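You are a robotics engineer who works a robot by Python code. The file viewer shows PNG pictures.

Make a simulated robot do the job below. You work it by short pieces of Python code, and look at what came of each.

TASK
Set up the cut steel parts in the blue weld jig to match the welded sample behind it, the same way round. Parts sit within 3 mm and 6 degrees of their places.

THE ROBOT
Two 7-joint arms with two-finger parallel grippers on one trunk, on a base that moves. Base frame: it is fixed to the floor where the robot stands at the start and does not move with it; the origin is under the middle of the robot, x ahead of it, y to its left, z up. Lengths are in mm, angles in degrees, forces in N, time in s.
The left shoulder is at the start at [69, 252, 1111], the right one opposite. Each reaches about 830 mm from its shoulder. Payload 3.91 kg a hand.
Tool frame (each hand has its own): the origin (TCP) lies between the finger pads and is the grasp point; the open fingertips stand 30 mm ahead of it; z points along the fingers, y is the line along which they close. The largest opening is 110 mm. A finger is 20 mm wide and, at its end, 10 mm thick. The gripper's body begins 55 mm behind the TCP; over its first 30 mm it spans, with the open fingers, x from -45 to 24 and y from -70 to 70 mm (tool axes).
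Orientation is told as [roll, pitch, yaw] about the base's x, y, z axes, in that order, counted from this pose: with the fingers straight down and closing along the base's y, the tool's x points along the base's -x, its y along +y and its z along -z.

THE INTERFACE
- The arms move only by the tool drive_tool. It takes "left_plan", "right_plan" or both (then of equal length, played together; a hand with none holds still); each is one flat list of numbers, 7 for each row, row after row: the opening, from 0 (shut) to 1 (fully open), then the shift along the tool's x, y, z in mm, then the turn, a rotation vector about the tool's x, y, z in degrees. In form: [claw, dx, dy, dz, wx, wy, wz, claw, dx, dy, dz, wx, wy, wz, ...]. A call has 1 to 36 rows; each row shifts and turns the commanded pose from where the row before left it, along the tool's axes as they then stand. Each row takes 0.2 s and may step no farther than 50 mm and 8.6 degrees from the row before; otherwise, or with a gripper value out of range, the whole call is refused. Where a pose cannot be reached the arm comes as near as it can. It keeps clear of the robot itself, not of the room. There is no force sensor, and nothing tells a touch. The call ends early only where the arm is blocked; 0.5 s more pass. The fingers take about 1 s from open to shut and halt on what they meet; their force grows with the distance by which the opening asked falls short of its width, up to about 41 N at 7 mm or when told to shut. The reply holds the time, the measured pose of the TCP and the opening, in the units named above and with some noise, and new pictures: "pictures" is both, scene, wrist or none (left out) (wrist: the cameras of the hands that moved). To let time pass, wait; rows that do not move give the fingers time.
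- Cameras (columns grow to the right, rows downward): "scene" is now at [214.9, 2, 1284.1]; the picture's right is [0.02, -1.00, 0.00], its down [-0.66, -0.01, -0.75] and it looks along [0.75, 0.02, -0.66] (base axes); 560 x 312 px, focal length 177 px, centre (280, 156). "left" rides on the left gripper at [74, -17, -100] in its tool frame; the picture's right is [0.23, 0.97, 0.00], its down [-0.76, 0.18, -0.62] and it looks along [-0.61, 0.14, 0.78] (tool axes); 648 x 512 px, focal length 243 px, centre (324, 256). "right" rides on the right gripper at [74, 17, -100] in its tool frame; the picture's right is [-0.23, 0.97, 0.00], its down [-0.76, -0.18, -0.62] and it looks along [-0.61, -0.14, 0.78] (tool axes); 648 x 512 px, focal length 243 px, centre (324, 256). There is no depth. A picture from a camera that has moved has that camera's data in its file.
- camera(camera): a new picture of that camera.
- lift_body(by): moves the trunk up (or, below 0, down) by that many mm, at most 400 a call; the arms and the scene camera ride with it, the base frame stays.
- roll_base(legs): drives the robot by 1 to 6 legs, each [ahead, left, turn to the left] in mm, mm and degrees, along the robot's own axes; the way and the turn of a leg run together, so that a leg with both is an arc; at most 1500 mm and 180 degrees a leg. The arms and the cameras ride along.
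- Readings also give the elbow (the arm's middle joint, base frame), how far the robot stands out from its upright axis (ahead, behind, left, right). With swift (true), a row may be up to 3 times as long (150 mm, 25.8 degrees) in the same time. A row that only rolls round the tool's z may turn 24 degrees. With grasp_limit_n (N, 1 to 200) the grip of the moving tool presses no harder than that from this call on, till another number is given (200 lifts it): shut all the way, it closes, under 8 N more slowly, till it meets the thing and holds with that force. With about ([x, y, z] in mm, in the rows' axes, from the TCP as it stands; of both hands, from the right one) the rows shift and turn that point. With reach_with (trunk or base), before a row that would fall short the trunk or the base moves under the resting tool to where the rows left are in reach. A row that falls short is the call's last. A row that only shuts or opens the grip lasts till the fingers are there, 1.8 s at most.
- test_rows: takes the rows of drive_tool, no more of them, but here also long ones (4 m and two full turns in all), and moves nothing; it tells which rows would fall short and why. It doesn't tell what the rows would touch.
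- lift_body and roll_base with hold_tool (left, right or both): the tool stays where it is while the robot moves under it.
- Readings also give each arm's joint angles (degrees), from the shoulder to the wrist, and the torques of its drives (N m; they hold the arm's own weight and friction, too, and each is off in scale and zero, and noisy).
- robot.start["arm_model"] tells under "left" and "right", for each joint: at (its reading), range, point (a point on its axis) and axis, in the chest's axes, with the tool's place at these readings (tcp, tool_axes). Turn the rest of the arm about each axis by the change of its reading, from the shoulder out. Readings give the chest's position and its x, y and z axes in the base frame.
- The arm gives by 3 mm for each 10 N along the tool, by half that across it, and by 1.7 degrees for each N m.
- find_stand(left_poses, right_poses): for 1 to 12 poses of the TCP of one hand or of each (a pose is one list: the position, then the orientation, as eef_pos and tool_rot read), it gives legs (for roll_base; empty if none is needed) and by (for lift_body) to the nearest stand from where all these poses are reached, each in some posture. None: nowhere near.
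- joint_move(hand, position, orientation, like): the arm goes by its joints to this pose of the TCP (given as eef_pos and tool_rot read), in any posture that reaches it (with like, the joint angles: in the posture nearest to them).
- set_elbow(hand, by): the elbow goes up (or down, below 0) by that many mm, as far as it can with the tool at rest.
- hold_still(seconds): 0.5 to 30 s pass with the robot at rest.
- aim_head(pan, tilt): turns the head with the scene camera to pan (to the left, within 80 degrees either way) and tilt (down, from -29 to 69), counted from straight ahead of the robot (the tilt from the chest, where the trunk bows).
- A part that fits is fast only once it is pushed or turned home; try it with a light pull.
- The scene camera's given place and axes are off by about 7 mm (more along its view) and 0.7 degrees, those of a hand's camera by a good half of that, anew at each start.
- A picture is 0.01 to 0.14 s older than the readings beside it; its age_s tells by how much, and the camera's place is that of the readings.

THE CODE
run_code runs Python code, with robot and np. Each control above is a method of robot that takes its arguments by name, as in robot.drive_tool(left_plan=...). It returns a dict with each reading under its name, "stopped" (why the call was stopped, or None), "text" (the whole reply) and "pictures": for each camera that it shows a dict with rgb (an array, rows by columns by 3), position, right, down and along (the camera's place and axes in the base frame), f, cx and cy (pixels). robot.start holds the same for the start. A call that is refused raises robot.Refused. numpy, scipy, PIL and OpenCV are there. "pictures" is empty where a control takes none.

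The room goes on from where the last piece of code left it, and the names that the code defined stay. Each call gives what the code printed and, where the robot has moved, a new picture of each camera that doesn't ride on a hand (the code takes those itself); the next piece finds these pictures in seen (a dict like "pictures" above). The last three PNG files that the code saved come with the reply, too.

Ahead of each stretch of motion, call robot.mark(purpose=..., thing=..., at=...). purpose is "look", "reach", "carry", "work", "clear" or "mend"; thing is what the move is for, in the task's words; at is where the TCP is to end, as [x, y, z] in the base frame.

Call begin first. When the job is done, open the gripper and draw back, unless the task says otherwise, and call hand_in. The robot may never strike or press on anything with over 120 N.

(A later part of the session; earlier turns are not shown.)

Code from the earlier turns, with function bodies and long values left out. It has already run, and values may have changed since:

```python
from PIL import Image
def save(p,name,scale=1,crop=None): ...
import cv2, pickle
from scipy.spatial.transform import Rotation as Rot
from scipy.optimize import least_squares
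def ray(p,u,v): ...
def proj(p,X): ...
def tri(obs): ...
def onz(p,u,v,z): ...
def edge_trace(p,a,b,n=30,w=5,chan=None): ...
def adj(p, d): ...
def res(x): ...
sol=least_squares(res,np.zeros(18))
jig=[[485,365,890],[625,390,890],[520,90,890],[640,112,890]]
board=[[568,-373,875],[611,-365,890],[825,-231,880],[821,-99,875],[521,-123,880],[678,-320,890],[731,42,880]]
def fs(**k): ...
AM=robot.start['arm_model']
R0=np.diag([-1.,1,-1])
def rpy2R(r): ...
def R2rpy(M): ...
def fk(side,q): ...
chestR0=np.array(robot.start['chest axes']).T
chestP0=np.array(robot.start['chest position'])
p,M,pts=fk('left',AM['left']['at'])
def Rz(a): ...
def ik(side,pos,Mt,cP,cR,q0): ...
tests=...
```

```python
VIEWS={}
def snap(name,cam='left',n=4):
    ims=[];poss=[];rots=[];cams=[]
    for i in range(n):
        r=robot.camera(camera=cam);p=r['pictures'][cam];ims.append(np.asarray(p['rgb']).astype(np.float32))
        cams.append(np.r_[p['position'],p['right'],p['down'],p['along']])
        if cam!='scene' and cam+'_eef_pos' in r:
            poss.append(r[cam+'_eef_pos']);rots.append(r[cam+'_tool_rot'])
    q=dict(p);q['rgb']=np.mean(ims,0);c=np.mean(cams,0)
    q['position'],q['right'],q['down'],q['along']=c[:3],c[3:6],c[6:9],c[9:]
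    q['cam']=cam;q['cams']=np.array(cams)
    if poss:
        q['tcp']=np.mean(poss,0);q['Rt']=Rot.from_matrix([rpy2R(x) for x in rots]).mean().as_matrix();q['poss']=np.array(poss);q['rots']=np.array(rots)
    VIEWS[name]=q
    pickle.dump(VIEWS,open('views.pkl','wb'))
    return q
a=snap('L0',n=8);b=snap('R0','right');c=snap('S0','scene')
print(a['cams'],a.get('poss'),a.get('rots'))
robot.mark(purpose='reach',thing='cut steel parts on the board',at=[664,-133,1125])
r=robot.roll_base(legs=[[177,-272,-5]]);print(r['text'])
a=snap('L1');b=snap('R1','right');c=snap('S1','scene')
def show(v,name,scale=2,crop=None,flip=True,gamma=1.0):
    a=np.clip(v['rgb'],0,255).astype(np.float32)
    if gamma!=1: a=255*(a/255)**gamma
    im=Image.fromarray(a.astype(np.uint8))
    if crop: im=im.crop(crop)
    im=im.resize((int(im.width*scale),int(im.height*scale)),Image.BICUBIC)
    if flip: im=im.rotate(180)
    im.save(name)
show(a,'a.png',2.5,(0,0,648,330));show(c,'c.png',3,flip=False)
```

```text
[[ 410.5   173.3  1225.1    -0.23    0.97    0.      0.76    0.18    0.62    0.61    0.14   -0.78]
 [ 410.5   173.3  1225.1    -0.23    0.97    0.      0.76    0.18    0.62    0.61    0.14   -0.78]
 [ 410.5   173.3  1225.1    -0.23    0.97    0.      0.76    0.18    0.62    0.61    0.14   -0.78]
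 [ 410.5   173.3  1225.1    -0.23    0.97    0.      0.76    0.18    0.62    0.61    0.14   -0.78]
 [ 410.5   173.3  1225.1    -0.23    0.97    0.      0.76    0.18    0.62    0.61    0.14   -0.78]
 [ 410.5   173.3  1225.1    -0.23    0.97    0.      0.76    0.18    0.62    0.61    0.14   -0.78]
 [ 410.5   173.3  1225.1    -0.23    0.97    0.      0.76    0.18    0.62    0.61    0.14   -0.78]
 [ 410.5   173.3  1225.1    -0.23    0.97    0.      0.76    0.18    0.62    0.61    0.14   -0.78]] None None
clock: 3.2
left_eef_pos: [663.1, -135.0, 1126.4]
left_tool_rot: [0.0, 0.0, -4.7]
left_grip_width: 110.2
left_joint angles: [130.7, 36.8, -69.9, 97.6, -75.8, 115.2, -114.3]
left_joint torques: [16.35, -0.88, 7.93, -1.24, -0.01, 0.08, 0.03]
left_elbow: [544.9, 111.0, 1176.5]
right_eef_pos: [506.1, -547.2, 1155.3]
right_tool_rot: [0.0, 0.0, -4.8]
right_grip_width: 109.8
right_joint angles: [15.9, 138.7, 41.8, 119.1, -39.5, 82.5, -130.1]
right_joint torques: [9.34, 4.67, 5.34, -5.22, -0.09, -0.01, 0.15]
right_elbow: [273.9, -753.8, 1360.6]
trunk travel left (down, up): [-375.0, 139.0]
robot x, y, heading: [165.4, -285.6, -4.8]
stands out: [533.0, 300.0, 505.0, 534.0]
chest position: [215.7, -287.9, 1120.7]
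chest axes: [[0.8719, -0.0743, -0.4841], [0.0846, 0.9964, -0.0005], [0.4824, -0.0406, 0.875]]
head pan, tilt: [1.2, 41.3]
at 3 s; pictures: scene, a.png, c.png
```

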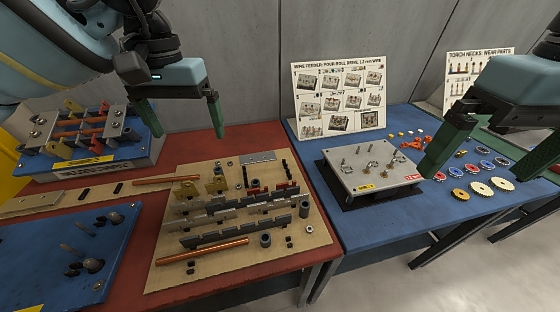

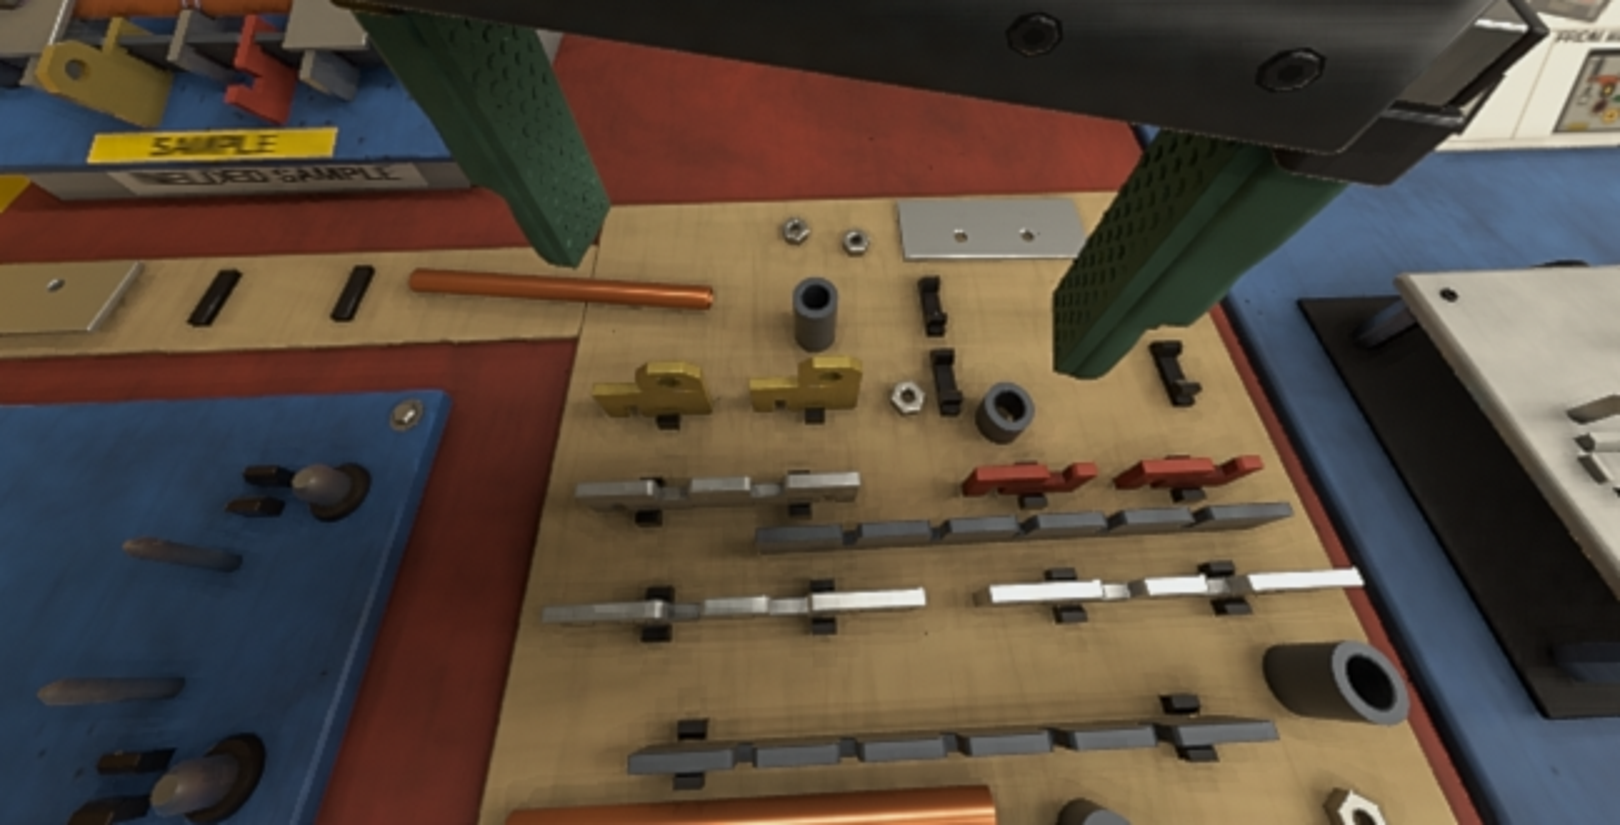

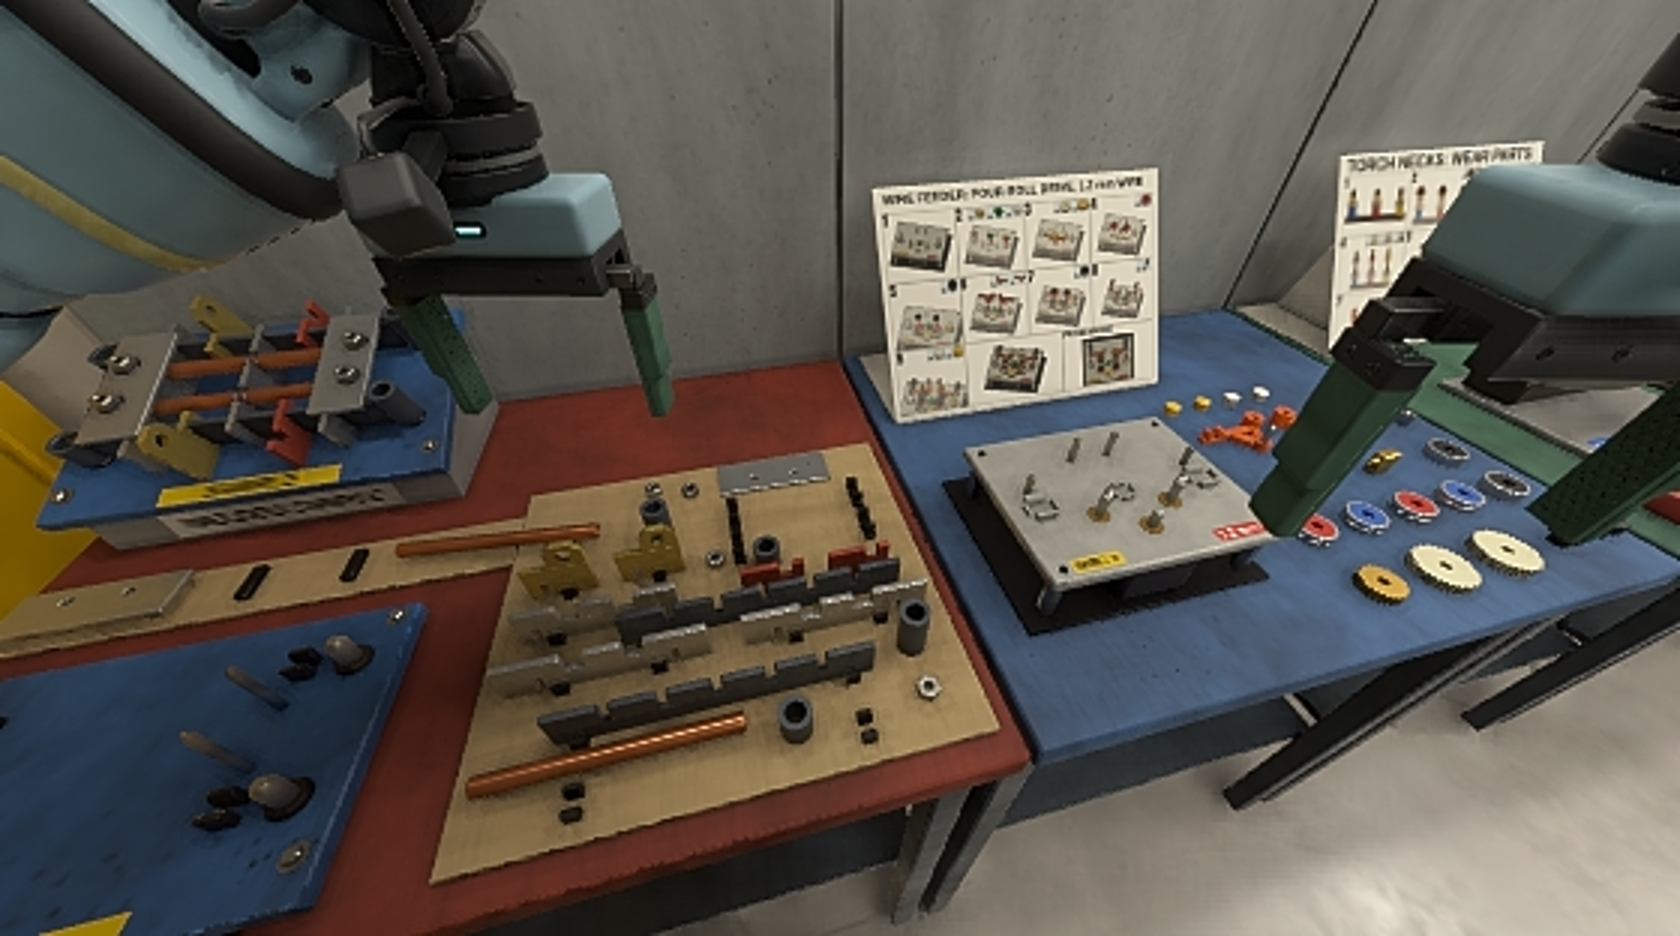

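```python
dS=sol.x[:6]
A,B=adj(VIEWS['S0'],dS),adj(VIEWS['S1'],dS)
for n,a,b in [('boltNR',(760,357),(429,445)),('boltNL',(507,377),(62,496)),('nutRN',(708,294),(347,373)),('nutRF',(707,269),(354,339)),('nutLN',(544,306),(105,402)),('hookF',(664,243),(309,302)),('jigboltNR',(786,611),(293,856)),('jigboltFR',(774,477),(396,617))]:
    print(n,tri([(A,a[0]/3,a[1]/3),(B,b[0]/3,b[1]/3)]))
show(VIEWS['S1'],'c.png',9,(5,90,175,190),flip=False,gamma=.8)
print(r.keys())
r2=robot.camera(camera='left');print(r2.keys(),r2['text'])
```

```text
boltNR (array([854.31, 132.83, 922.84]), [array([-0.1, -0.4]), array([0.2, 0.4])])
boltNL (array([795.74, 457.28, 924.78]), [array([-0.1, -0.2]), array([0.2, 0.3])])
nutRN (array([892.21, 200.17, 995.91]), [array([-0. , -0.2]), array([0.1, 0.2])])
nutRF (array([ 933.82,  207.03, 1014.08]), [array([-0.1, -0.2]), array([0.1, 0.3])])
nutLN (array([851.52, 405.46, 997.03]), [array([-0.1, -0.2]), array([0.2, 0.2])])
hookF (array([ 989.66,  278.31, 1032.53]), [array([-0.2, -0.7]), array([0.5, 0.8])])
jigboltNR (array([484.56,  65.86, 865.51]), [array([-0.1, -0.3]), array([0.1, 0.4])])
jigboltFR (array([668.24,  97.55, 867.52]), [array([-0.1, -0.4]), array([0.2, 0.4])])
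dict_keys(['stopped', 'text', 'clock', 'left_eef_pos', 'left_tool_rot', 'left_grip_width', 'left_joint angles', 'left_joint torques', 'left_elbow', 'right_eef_pos', 'right_tool_rot', 'right_grip_width', 'right_joint angles', 'right_joint torques', 'right_elbow', 'trunk travel left (down, up)', 'robot x, y, heading', 'stands out', 'chest position', 'chest axes', 'head pan, tilt', 'pictures'])
dict_keys(['stopped', 'text', 'taken', 'pictures']) taken
at 3 s; pictures: c.png
```

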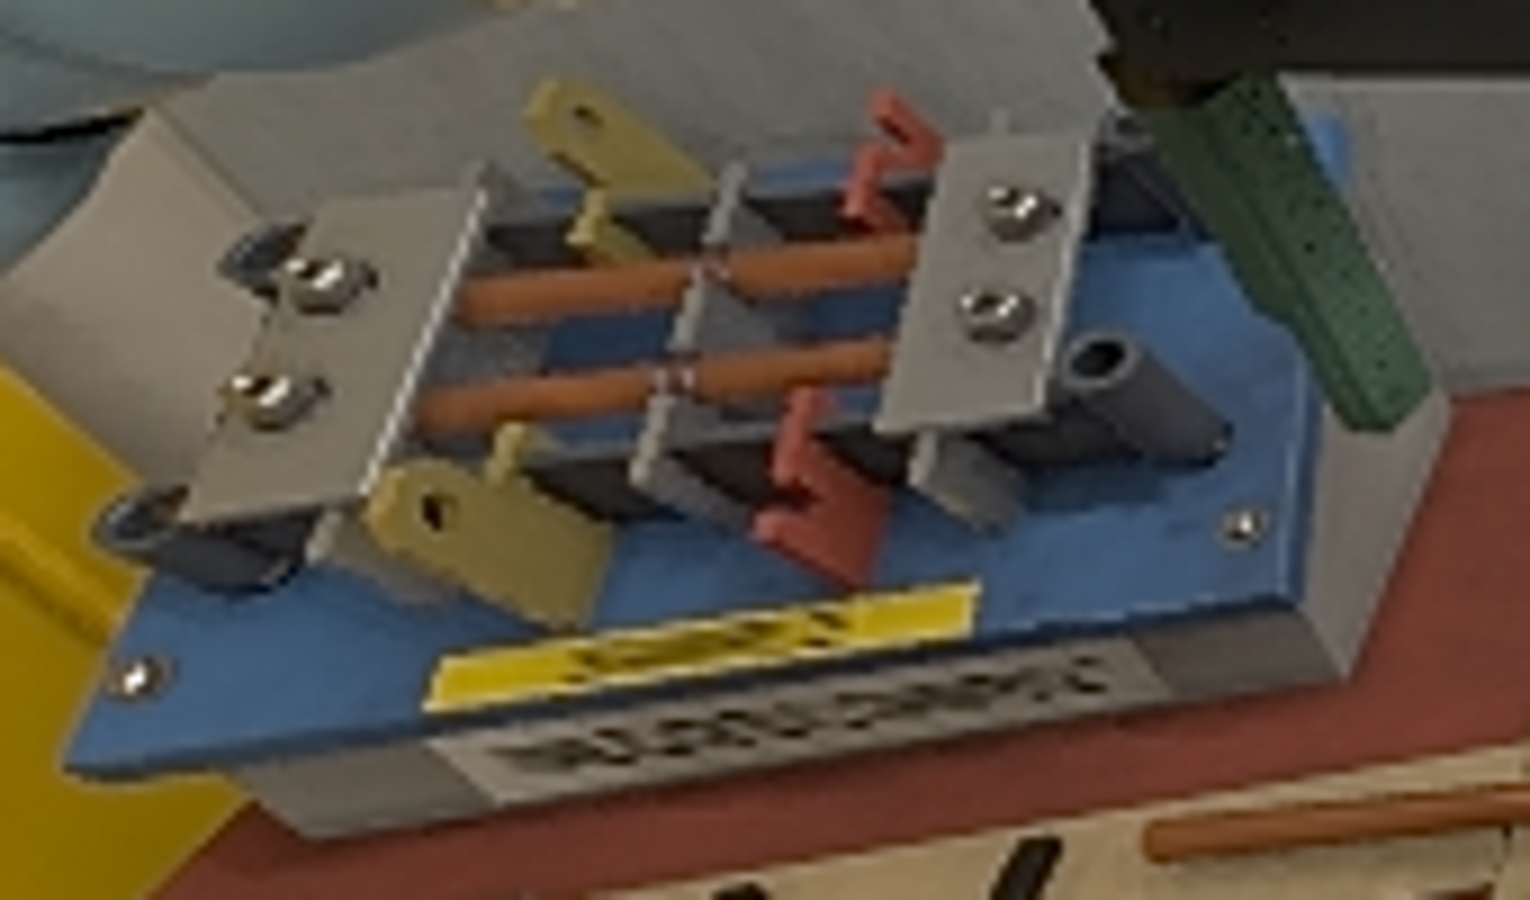

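```python
def camM(v): return np.stack([v['right'],v['down'],v['along']],1)
for nm,rd,sd in [('L0',robot.start,'left'),('L1',r,'left'),('R0',robot.start,'right'),('R1',r,'right')]:
    v=VIEWS[nm];Rt=rpy2R(rd[sd+'_tool_rot']);t=np.array(rd[sd+'_eef_pos'])
    v['tcp']=t;v['Rt']=Rt
    print(nm,Rt.T@(v['position']-t),np.round(Rt.T@camM(v),4).T.ravel().tolist())
from scipy.spatial.transform import Slerp
CMD={'p':np.array(r['left_eef_pos'],float),'R':rpy2R(r['left_tool_rot']),'g':1.0}
LOG=[]
def plan(wps,step=45.,astep=8.2,start=None):
    # wps: list of (pos,R,opening mm or None); corners are rounded by 'blend'
    p,Rm,g=(CMD['p'],CMD['R'],CMD['g']) if start is None else start
    poses=[]
    for w in wps:
        p2=np.array(w[0],float);R2=Rm if w[1] is None else w[1];g2=g if w[2] is None else w[2]/110.
        st=w[3] if len(w)>3 else step
        rv=Rot.from_matrix(Rm.T@R2).as_rotvec()
        n=int(max(1,np.ceil(np.linalg.norm(p2-p)/st),np.ceil(np.degrees(np.linalg.norm(rv))/astep)))
        for k in range(1,n+1):
            poses.append((p+(p2-p)*k/n,Rm@Rot.from_rotvec(rv*k/n).as_matrix(),g+(g2-g)*k/n))
        p,Rm,g=p2,R2,g2
    return poses
def rows_of(poses):
    p,Rm=CMD['p'],CMD['R'];rows=[]
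    for p2,R2,g in poses:
        rows+=[float(np.clip(g,0,1))]+list(Rm.T@(p2-p))+list(np.degrees(Rot.from_matrix(Rm.T@R2).as_rotvec()))
        p,Rm=p2,R2
    return [float(x) for x in rows]
def test(poses):
    print(robot.test_rows(left_plan=rows_of(poses))['text'])
def run(poses,verbose=True,**kw):
    global LAST
    assert len(poses)<=36,len(poses)
    r=robot.drive_tool(left_plan=rows_of(poses),pictures='none',**kw);LAST=r
    CMD['p'],CMD['R'],CMD['g']=poses[-1][0].copy(),poses[-1][1].copy(),poses[-1][2]
    mp=np.array(r['left_eef_pos']);mR=rpy2R(r['left_tool_rot'])
    e=mp-CMD['p'];er=np.degrees(Rot.from_matrix(mR@CMD['R'].T).as_rotvec())
    LOG.append(dict(cp=CMD['p'].copy(),cR=CMD['R'].copy(),mp=mp,mR=mR,q=r['left_joint angles'],tq=r['left_joint torques'],w=r['left_grip_width'],chest=r['chest position']))
    if verbose:
        print('t',r['clock'],'pos',mp,'err',e,'roterr',er,'w',r['left_grip_width'],'stopped',r['stopped'])
        print('   q',r['left_joint angles'],'tq',r['left_joint torques'],'elbow',r['left_elbow'])
    if r['stopped']: print(r['text'])
    return r
def look(name,n=4):
    v=snap(name,n=n);v['tcp']=np.array(LAST['left_eef_pos']);v['Rt']=rpy2R(LAST['left_tool_rot']);v['cp']=CMD['p'].copy();v['cR']=CMD['R'].copy();v['w']=LAST['left_grip_width']
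    pickle.dump(VIEWS,open('views.pkl','wb'));return v
def tilted(yaw,tilt): # fingers lean by tilt toward the side the camera looks to
    return Rz(yaw)@Rot.from_euler('y',-tilt,degrees=True).as_matrix()@R0
Rl=tilted(50,32);camoff=np.array([74,-17,-100.])
tcp=np.array([775,130,1135.])-Rl@camoff
print(tcp,Rl[:,2],[tcp+Rl@[0,s,30] for s in (-60,60)])
ps=plan([(tcp,Rl,110)]);print(len(ps));test(ps)
Mc=VIEWS['L1']['Rt'].T@camM(VIEWS['L1'])
def fake(tcp,Rt):
    M=Rt@Mc;return dict(position=tcp+Rt@camoff,right=M[:,0],down=M[:,1],along=M[:,2],f=242.8,cx=324,cy=256)
print(proj(fake(tcp,Rl),np.array([[854,133,923],[796,457,925],[990,278,1032],[1020,160,1000],[965,487,1000],[905,305,980]])))
```

```text
L0 [ 73.4  -16.13 -99.93] [0.2259, 0.9741, 0.0012, -0.7627, 0.1777, -0.6219, -0.606, 0.1396, 0.7831]
L1 [  72.96  -15.63 -100.3 ] [0.2261, 0.9741, 0.0015, -0.7615, 0.1777, -0.6233, -0.6074, 0.1398, 0.782]
R0 [  76.42   17.08 -102.  ] [-0.2279, 0.9736, 0.0004, -0.7629, -0.1783, -0.6214, -0.605, -0.142, 0.7834]
R1 [  73.95   15.47 -102.4 ] [-0.2303, 0.9732, -0.0001, -0.76, -0.18, -0.6245, -0.6078, -0.1436, 0.781]
[ 836.38  229.6  1089.41] [ 0.34  0.41 -0.85] [array([ 892.56,  203.21, 1063.97]), array([ 800.63,  280.34, 1063.97])]
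10
every row is in reach
[[ 235.15 -153.18]
 [ 439.75  201.  ]
 [ 227.24  228.84]
 [  91.57  129.89]
 [ 336.87  263.92]
 [ 314.35  186.53]]
at 3 s; pictures: scene
```

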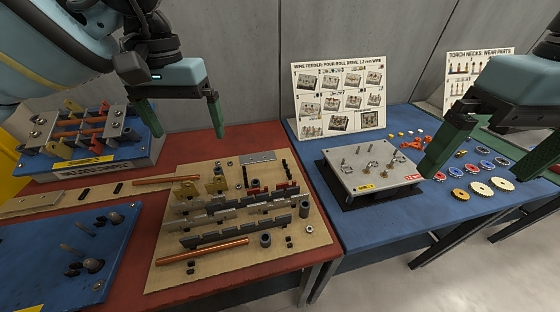

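```python
pts=np.array([[854,133,923],[796,457,925],[990,278,1032],[1020,160,1000],[965,487,1000],[905,305,980],[875,165,970],[975,370,1050]])
for cam,yaw,tl in [((760,90,1110),50,25),((780,80,1110),55,25),((790,70,1100),58,28),((770,100,1130),52,22)]:
    Rl=tilted(yaw,tl);tcp=np.array(cam)-Rl@camoff
    print(cam,yaw,tl,'tcp',tcp,[np.round(tcp+Rl@[0,s,30]) for s in (-60,60)]);print(np.round(proj(fake(tcp,Rl),pts)).tolist())
```

```text
(760, 90, 1110) 50 25 tcp [ 817.25  184.68 1050.64] [array([ 871.,  156., 1023.]), array([ 779.,  233., 1023.])]
[[257.0, 54.0], [425.0, 258.0], [234.0, 295.0], [123.0, 222.0], [333.0, 313.0], [313.0, 256.0], [251.0, 151.0], [287.0, 327.0]]
(780, 80, 1110) 55 25 tcp [ 828.78  179.31 1050.64] [array([ 885.,  155., 1023.]), array([ 787.,  224., 1023.])]
[[279.0, 47.0], [417.0, 261.0], [230.0, 292.0], [116.0, 212.0], [324.0, 313.0], [312.0, 255.0], [266.0, 146.0], [281.0, 326.0]]
(790, 70, 1100) 58 28 tcp [ 835.09  174.23 1046.45] [array([ 893.,  154., 1020.]), array([ 792.,  218., 1020.])]
[[293.0, 40.0], [414.0, 258.0], [230.0, 287.0], [114.0, 205.0], [320.0, 305.0], [313.0, 252.0], [276.0, 146.0], [279.0, 320.0]]
(770, 100, 1130) 52 22 tcp [ 821.91  194.05 1065.  ] [array([ 876.,  166., 1037.]), array([ 782.,  240., 1037.])]
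[[260.0, 33.0], [419.0, 255.0], [226.0, 286.0], [113.0, 204.0], [327.0, 313.0], [308.0, 247.0], [251.0, 128.0], [280.0, 324.0]]
at 3 s; pictures: none, as the robot has not moved
```

```python
cam,yaw,tl=(765,70,1135),54,29
Rl=tilted(yaw,tl);tcp=np.array(cam)-Rl@camoff
print(tcp,[np.round(tcp+Rl@[0,s,30]) for s in (-60,60)]);print(np.round(proj(fake(tcp,Rl),pts)).tolist())
ps=plan([(tcp,Rl,110)])
robot.mark(purpose='look',thing='welded sample',at=list(map(float,tcp)))
run(ps);v=look('L2',8)
print(v['Rt'].T@(v['position']-v['tcp']),v['cR'].T@(v['position']-v['cp']))
show(v,'a.png',4,(70,0,480,320),gamma=.8)
```

```text
[ 817.79  171.58 1083.41] [array([ 875.,  148., 1057.]), array([ 778.,  219., 1057.])]
[[280.0, 26.0], [416.0, 235.0], [240.0, 260.0], [139.0, 184.0], [327.0, 285.0], [314.0, 226.0], [270.0, 120.0], [287.0, 293.0]]
t 5.4 pos [ 818.7  169.  1083.5] err [ 0.91 -2.58  0.09] roterr [-0.13 -0.01 -0.25] w 110.2 stopped None
   q [139.8, 54.6, -98.3, 74.7, -109.1, 94.6, -105.3] tq [16.04, -3.94, 8.7, -1.24, -0.58, -0.14, 0.05] elbow [483.1, 196.8, 1183.4]
[ 72.22 -16.96 -98.09] [ 73.41 -18.65 -99.1 ]
at 5 s; pictures: scene, a.png
```

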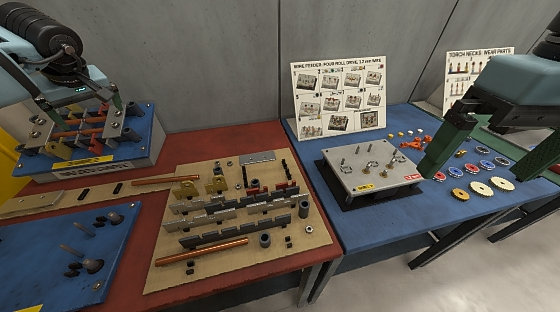

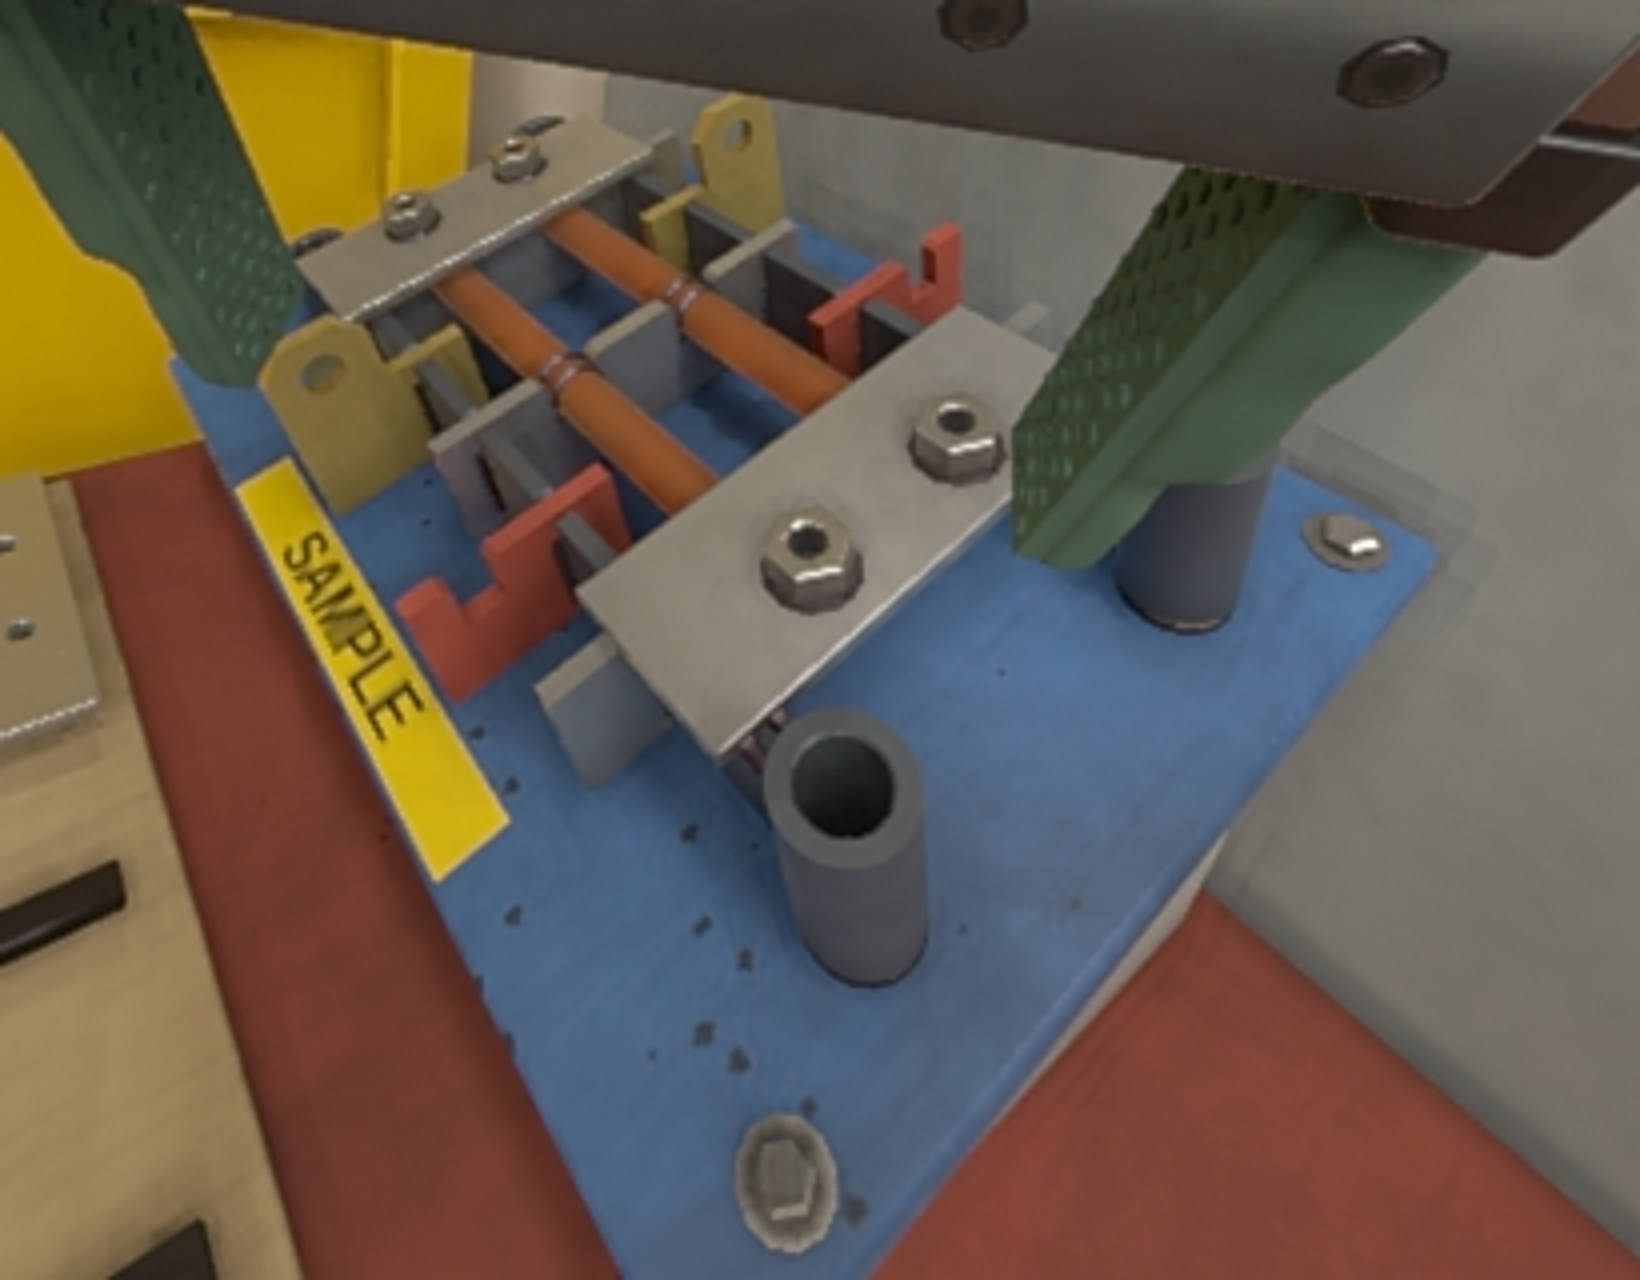

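```python
np.set_printoptions(precision=3)
print(v['cams'].std(0), v['cams'][0])
for i in range(3):
    h=robot.hold_still(seconds=0.5);p=robot.camera(camera='left')['pictures']['left']
    print(h['left_eef_pos'],h['left_tool_rot'],h['left_joint angles'],h['right_eef_pos'],h['chest position'],h['robot x, y, heading'],p['position'],p['along'].tolist())
print(CMD['p'],R2rpy(CMD['R']))
```

```text
[0. 0. 0. 0. 0. 0. 0. 0. 0. 0. 0. 0.] [ 766.9     69.8   1134.5     -0.903    0.413   -0.113    0.07     0.402    0.913    0.423    0.817   -0.392]
[818.8, 168.8, 1083.3] [-0.2, -28.9, 53.8] [139.7, 54.7, -98.3, 74.8, -109.1, 94.6, -105.2] [506.6, -548.9, 1156.2] [216.5, -288.7, 1119.1] [165.5, -286.0, -4.8] [ 766.8   69.7 1134.3] [0.4238, 0.8167, -0.3918]
[818.8, 168.8, 1083.3] [-0.2, -28.9, 53.8] [139.7, 54.7, -98.3, 74.8, -109.1, 94.6, -105.2] [506.6, -548.9, 1156.2] [216.5, -288.6, 1119.1] [165.5, -286.0, -4.8] [ 766.8   69.7 1134.4] [0.4237, 0.8166, -0.392]
[818.8, 168.8, 1083.3] [-0.2, -28.9, 53.8] [139.7, 54.7, -98.3, 74.8, -109.1, 94.6, -105.2] [506.6, -548.9, 1156.2] [216.5, -288.6, 1119.1] [165.5, -286.0, -4.8] [ 766.8   69.7 1134.4] [0.4237, 0.8166, -0.392]
[ 817.786  171.575 1083.414] [  0. -29.  54.]
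at 7 s; pictures: scene
```

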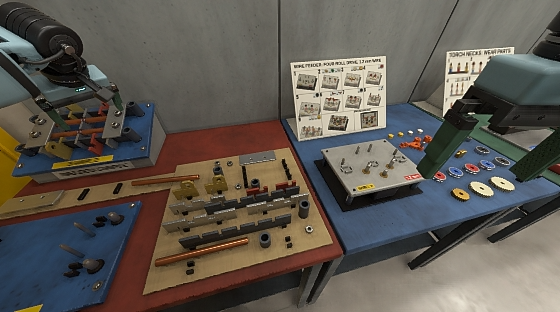

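```python
for c,n in (('right','R1'),('scene','S1')):
    p=robot.camera(camera=c)['pictures'][c];print(c,p['position'],VIEWS[n]['position'],p['along'].tolist(),VIEWS[n]['along'].tolist(),p['right'].tolist(),VIEWS[n]['right'].tolist())
print(h['right_tool_rot'],h['right_joint angles'],h['chest axes'])
for nm in ('L0','L1','L2'):
    v=VIEWS[nm];print(nm,v['Rt'].T@(v['position']-v['tcp']),np.degrees(Rot.from_matrix((v['Rt'].T@camM(v))@Mc.T).as_rotvec()))
show(VIEWS['L2'],'a.png',7,(230,130,420,310),gamma=.75)
```

```text
right [ 434.5 -526.5 1256.8] [ 433.7 -525.6 1257.7] [0.5932, -0.194, -0.7814] [0.5936, -0.194, -0.781] [0.3103, 0.9507, -0.0005] [0.3109, 0.9505, 0.0001]
scene [ 379.3 -300.9 1283.8] [ 378.8 -300.  1284.1] [0.7502, -0.0475, -0.6595] [0.7504, -0.0476, -0.6593] [-0.0632, -0.998, 0.0] [-0.0629, -0.998, 0.0005]
[0.0, -0.1, -4.9] [15.9, 138.7, 41.8, 119.1, -39.5, 82.6, -130.1] [[0.8716, -0.0741, -0.4845], [0.0847, 0.9964, 0.0], [0.4828, -0.041, 0.8748]]
L0 [ 73.4   -16.126 -99.928] [0.008 0.105 0.009]
L1 [  72.965  -15.631 -100.3  ] [-0. -0.  0.]
L2 [ 72.217 -16.959 -98.091] [-0.05   0.022 -0.222]
at 7 s; pictures: a.png
```

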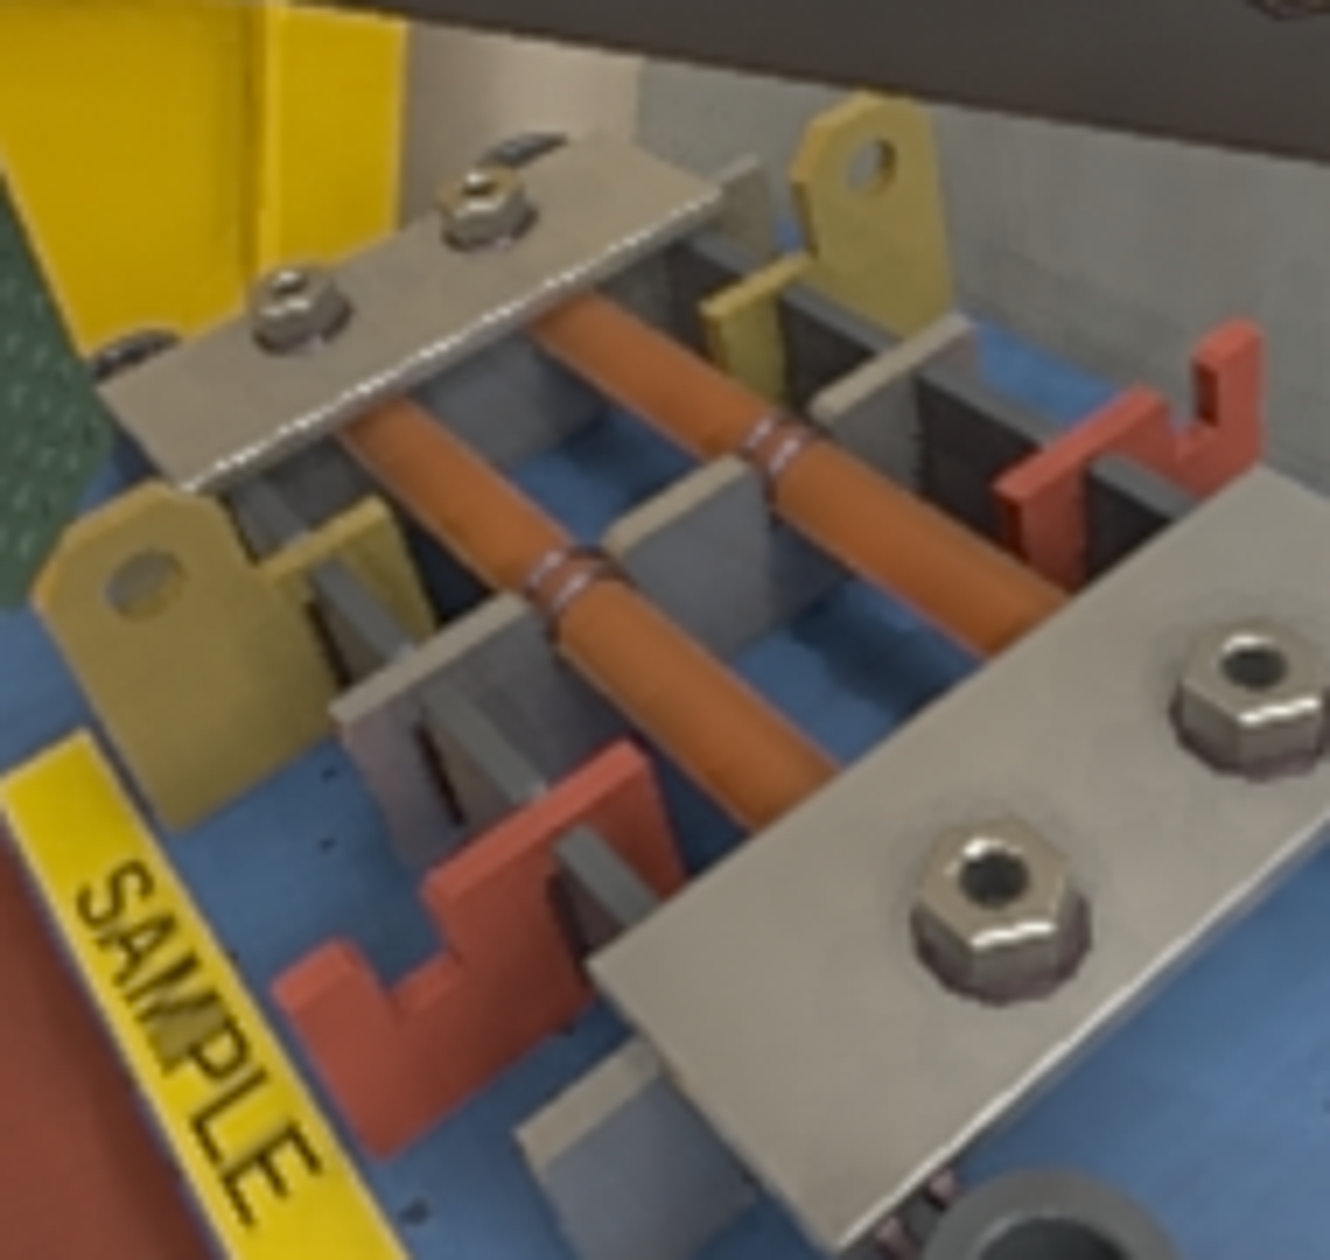

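```python
TH=10.4
JC=np.array([544.5,242,868.])
def J(x,y,z=0): return JC+Rz(TH)@np.array([x,y,z],float)
Rl=tilted(100.4,17);cam=J(0,-185,225);tcp=cam-Rl@camoff
print(tcp,np.round(proj(fake(tcp,Rl),np.array([J(a,b,0) for a in (-60,60) for b in (-140,140)]+[J(22,104,50)]))))
mid=np.array([740,130,1075.])
ps=plan([(tcp,Rl,110)]);print(len(ps))
robot.mark(purpose='look',thing='weld jig, on the way to the first rail',at=list(map(float,tcp)))
run(ps);v=look('L3',8)
print(v['Rt'].T@(v['position']-v['tcp']),v['cR'].T@(v['position']-v['cp']))
show(v,'a.png',3.5,(90,0,560,320),gamma=.8)
```

```text
[ 543.123  155.331 1019.005] [[414.  47.]
 [326. 258.]
 [242.  -8.]
 [252. 245.]
 [271. 264.]]
7
t 9.2 pos [ 550.6  153.9 1018.4] err [ 7.477 -1.431 -0.605] roterr [ 0.345 -0.23  -0.888] w 110.2 stopped None
   q [164.0, 87.2, -118.9, 126.1, -90.1, 115.2, -39.7] tq [6.4, -9.82, 8.03, -1.92, -0.32, 0.27, -0.03] elbow [322.1, 287.8, 1129.3]
[  71.405  -16.188 -100.501] [  74.944  -21.387 -100.498]
at 9 s; pictures: scene, a.png
```

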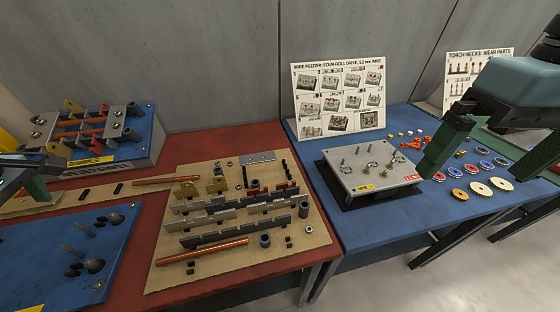

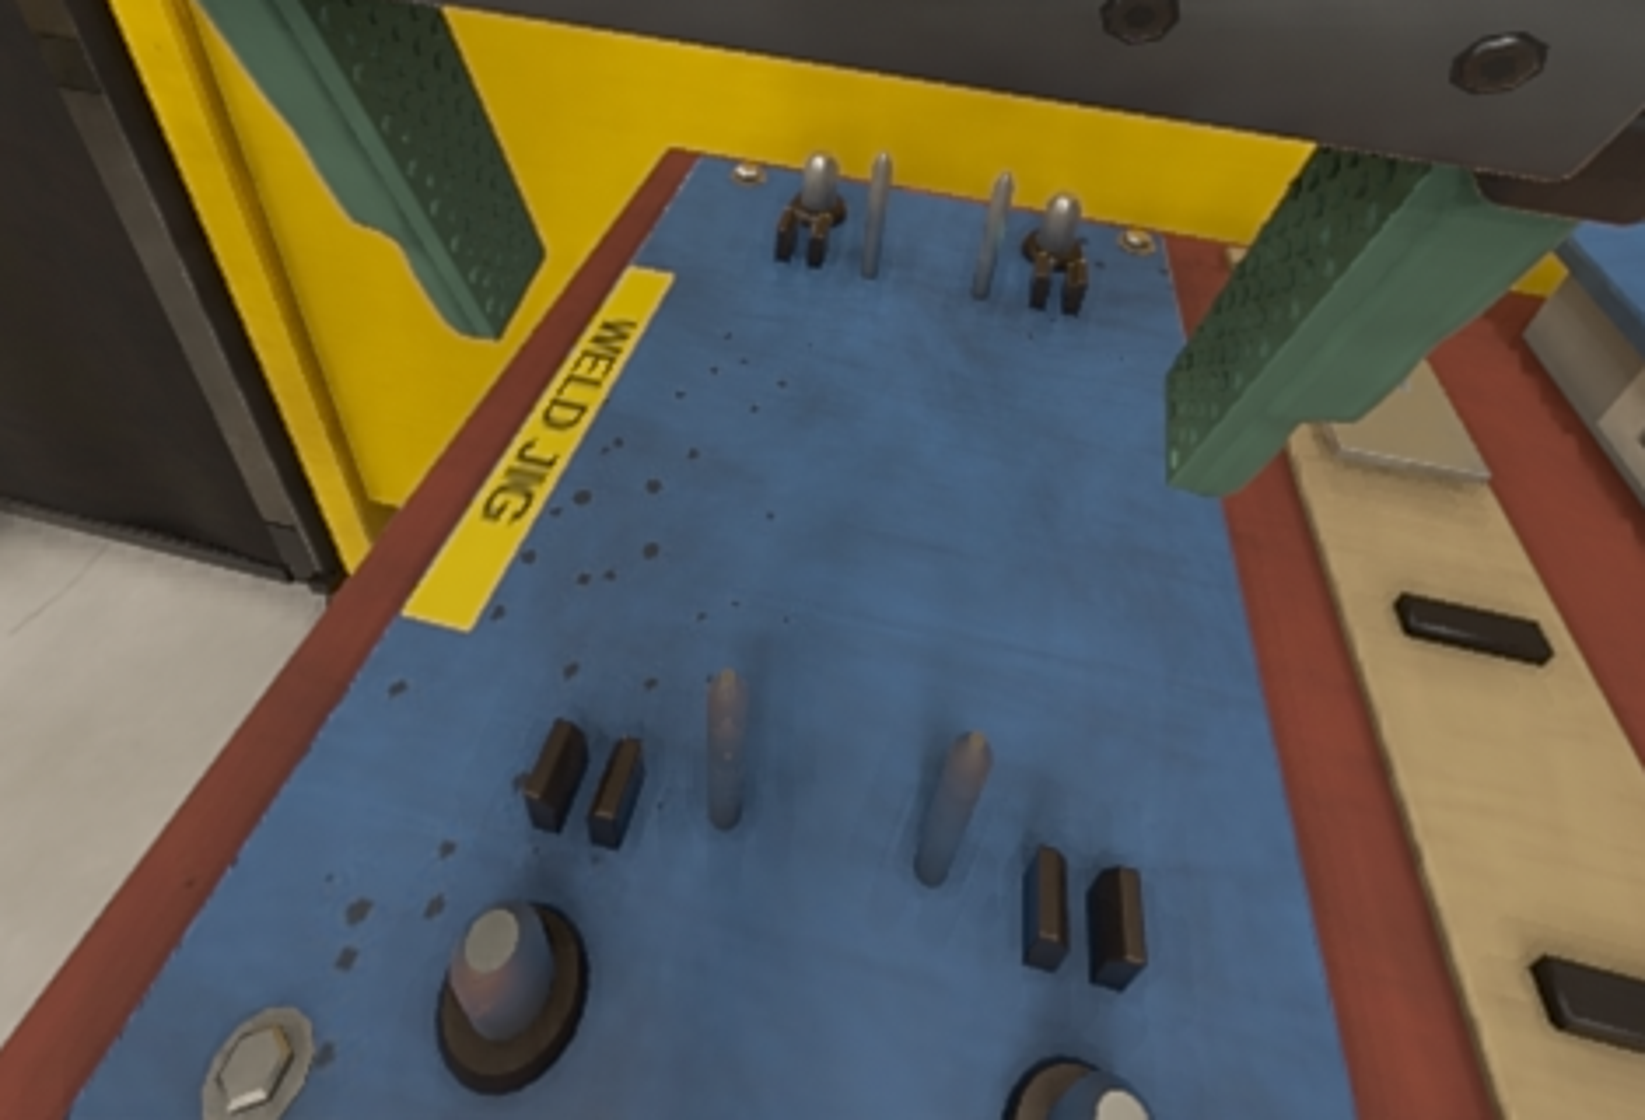

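```python
print(LAST['text'])
Rp=rpy2R([0,0,100.4])
for p in ([570,-204,990],[570,-204,900],[500,233,900],[610,252,900]):
    ps=plan([(p,Rp,30)]);print(p);test(ps)
```

```text
clock: 9.2
left_eef_pos: [550.6, 153.9, 1018.4]
left_tool_rot: [-0.3, -17.3, 99.6]
left_grip_width: 110.2
left_joint angles: [164.0, 87.2, -118.9, 126.1, -90.1, 115.2, -39.7]
left_joint torques: [6.4, -9.82, 8.03, -1.92, -0.32, 0.27, -0.03]
left_elbow: [322.1, 287.8, 1129.3]
left hand out of reach, approached as far as the arm can: row 7 (row 7: joint 1, 6 at its end (1 is at the shoulder); short by 6.0 mm and 1.0 degrees)
right_eef_pos: [506.6, -548.9, 1156.2]
right_tool_rot: [0.0, -0.1, -4.9]
right_grip_width: 109.8
right_joint angles: [15.5, 138.5, 41.9, 119.3, -39.8, 82.4, -129.9]
right_joint torques: [9.34, 4.04, 5.76, -5.37, -0.13, -0.03, 0.11]
right_elbow: [278.3, -752.6, 1363.0]
left joints allow a turn about the tool's z of: [130.0, -210.0]
trunk travel left (down, up): [-375.0, 139.0]
robot x, y, heading: [165.5, -286.0, -4.8]
stands out: [421.0, 299.0, 652.0, 535.0]
chest position: [215.8, -287.9, 1122.1]
chest axes: [[0.8728, -0.0742, -0.4824], [0.0847, 0.9964, 0.0], [0.4807, -0.0409, 0.8759]]
head pan, tilt: [1.2, 41.3]
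[570, -204, 990]
every row is in reach
[570, -204, 900]
every row is in reach
[500, 233, 900]
every row is in reach
[610, 252, 900]
every row is in reach
at 9 s; pictures: scene
```

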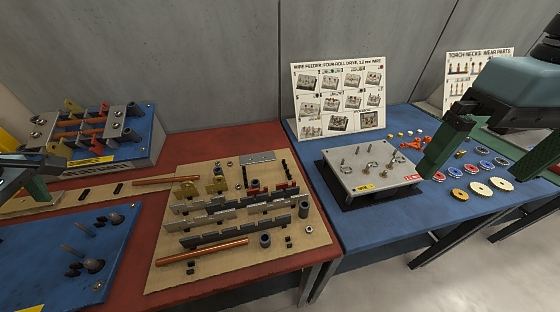

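```python
MOUNT=sol.x[6:12].copy()
def cv_(v): return adj(v,MOUNT) if v.get('cam','left')=='left' else v
def T2B(x,y,z): # table frame (origin jig centre xy, absolute z)
    x,y,z=np.broadcast_arrays(np.asarray(x,float),np.asarray(y,float),np.asarray(z,float))
    c,s=np.cos(np.radians(TH)),np.sin(np.radians(TH))
    return np.stack([JC[0]+c*x-s*y,JC[1]+s*x+c*y,z],-1)
def B2T(X):
    X=np.asarray(X,float);d=X-np.array([JC[0],JC[1],0]);return d@Rz(TH)
def samp(v,X,order=1):
    uv=proj(v,X).astype(np.float32)
    return cv2.remap(np.asarray(v['rgb'],np.float32),uv[...,0]-.5,uv[...,1]-.5,cv2.INTER_CUBIC,borderValue=0)
def ortho(v,z,xr,yr,k=3.):
    xs=xr[1]-(np.arange(int((xr[1]-xr[0])*k))+.5)/k; ys=yr[1]-(np.arange(int((yr[1]-yr[0])*k))+.5)/k
    return samp(v,T2B(xs[:,None],ys[None,:],z))
from PIL import ImageDraw
def gridimg(a,hr,vr,k,step=20,gamma=.8,lines=False):
    # hr=(value at left,value at right), vr=(value at top, value at bottom)
    im=Image.fromarray((255*(np.clip(a,0,255)/255)**gamma).astype(np.uint8));d=ImageDraw.Draw(im)
    for h in np.arange(np.ceil(min(hr)/step)*step,max(hr)+.01,step):
        u=abs(h-hr[0])*k;d.line([(u,0),(u,8)],fill=(255,255,0));d.text((u+2,8),'%d'%h,fill=(255,255,0))
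        for w in np.arange(np.ceil(min(vr)/step)*step,max(vr)+.01,step):
            vv=abs(w-vr[0])*k;d.ellipse([u-1,vv-1,u+1,vv+1],fill=(0,255,255))
    for w in np.arange(np.ceil(min(vr)/step)*step,max(vr)+.01,step):
        vv=abs(w-vr[0])*k;d.line([(0,vv),(8,vv)],fill=(255,255,0));d.text((10,vv-5),'%d'%w,fill=(255,255,0))
    return im
def oimg(v,z,xr,yr,k=3.,step=20,gamma=.8): return gridimg(ortho(v,z,xr,yr,k),(yr[1],yr[0]),(xr[1],xr[0]),k,step,gamma)
def stack(ims,name,horiz=False):
    W=sum(i.width for i in ims) if horiz else max(i.width for i in ims);H=max(i.height for i in ims) if horiz else sum(i.height for i in ims)
    o=Image.new('RGB',(W,H));p=0
    for i in ims:
        o.paste(i,(p,0) if horiz else (0,p));p+=i.width if horiz else i.height
    o.save(name)
oimg(cv_(VIEWS['L1']),890,(-110,260),(-660,-180),3).save('a.png')
stack([oimg(cv_(VIEWS[n]),868,(-130,130),(-190,190),2.6) for n in ('L0','L3')],'b.png')
```

```text
at 9 s; pictures: a.png, b.png
```

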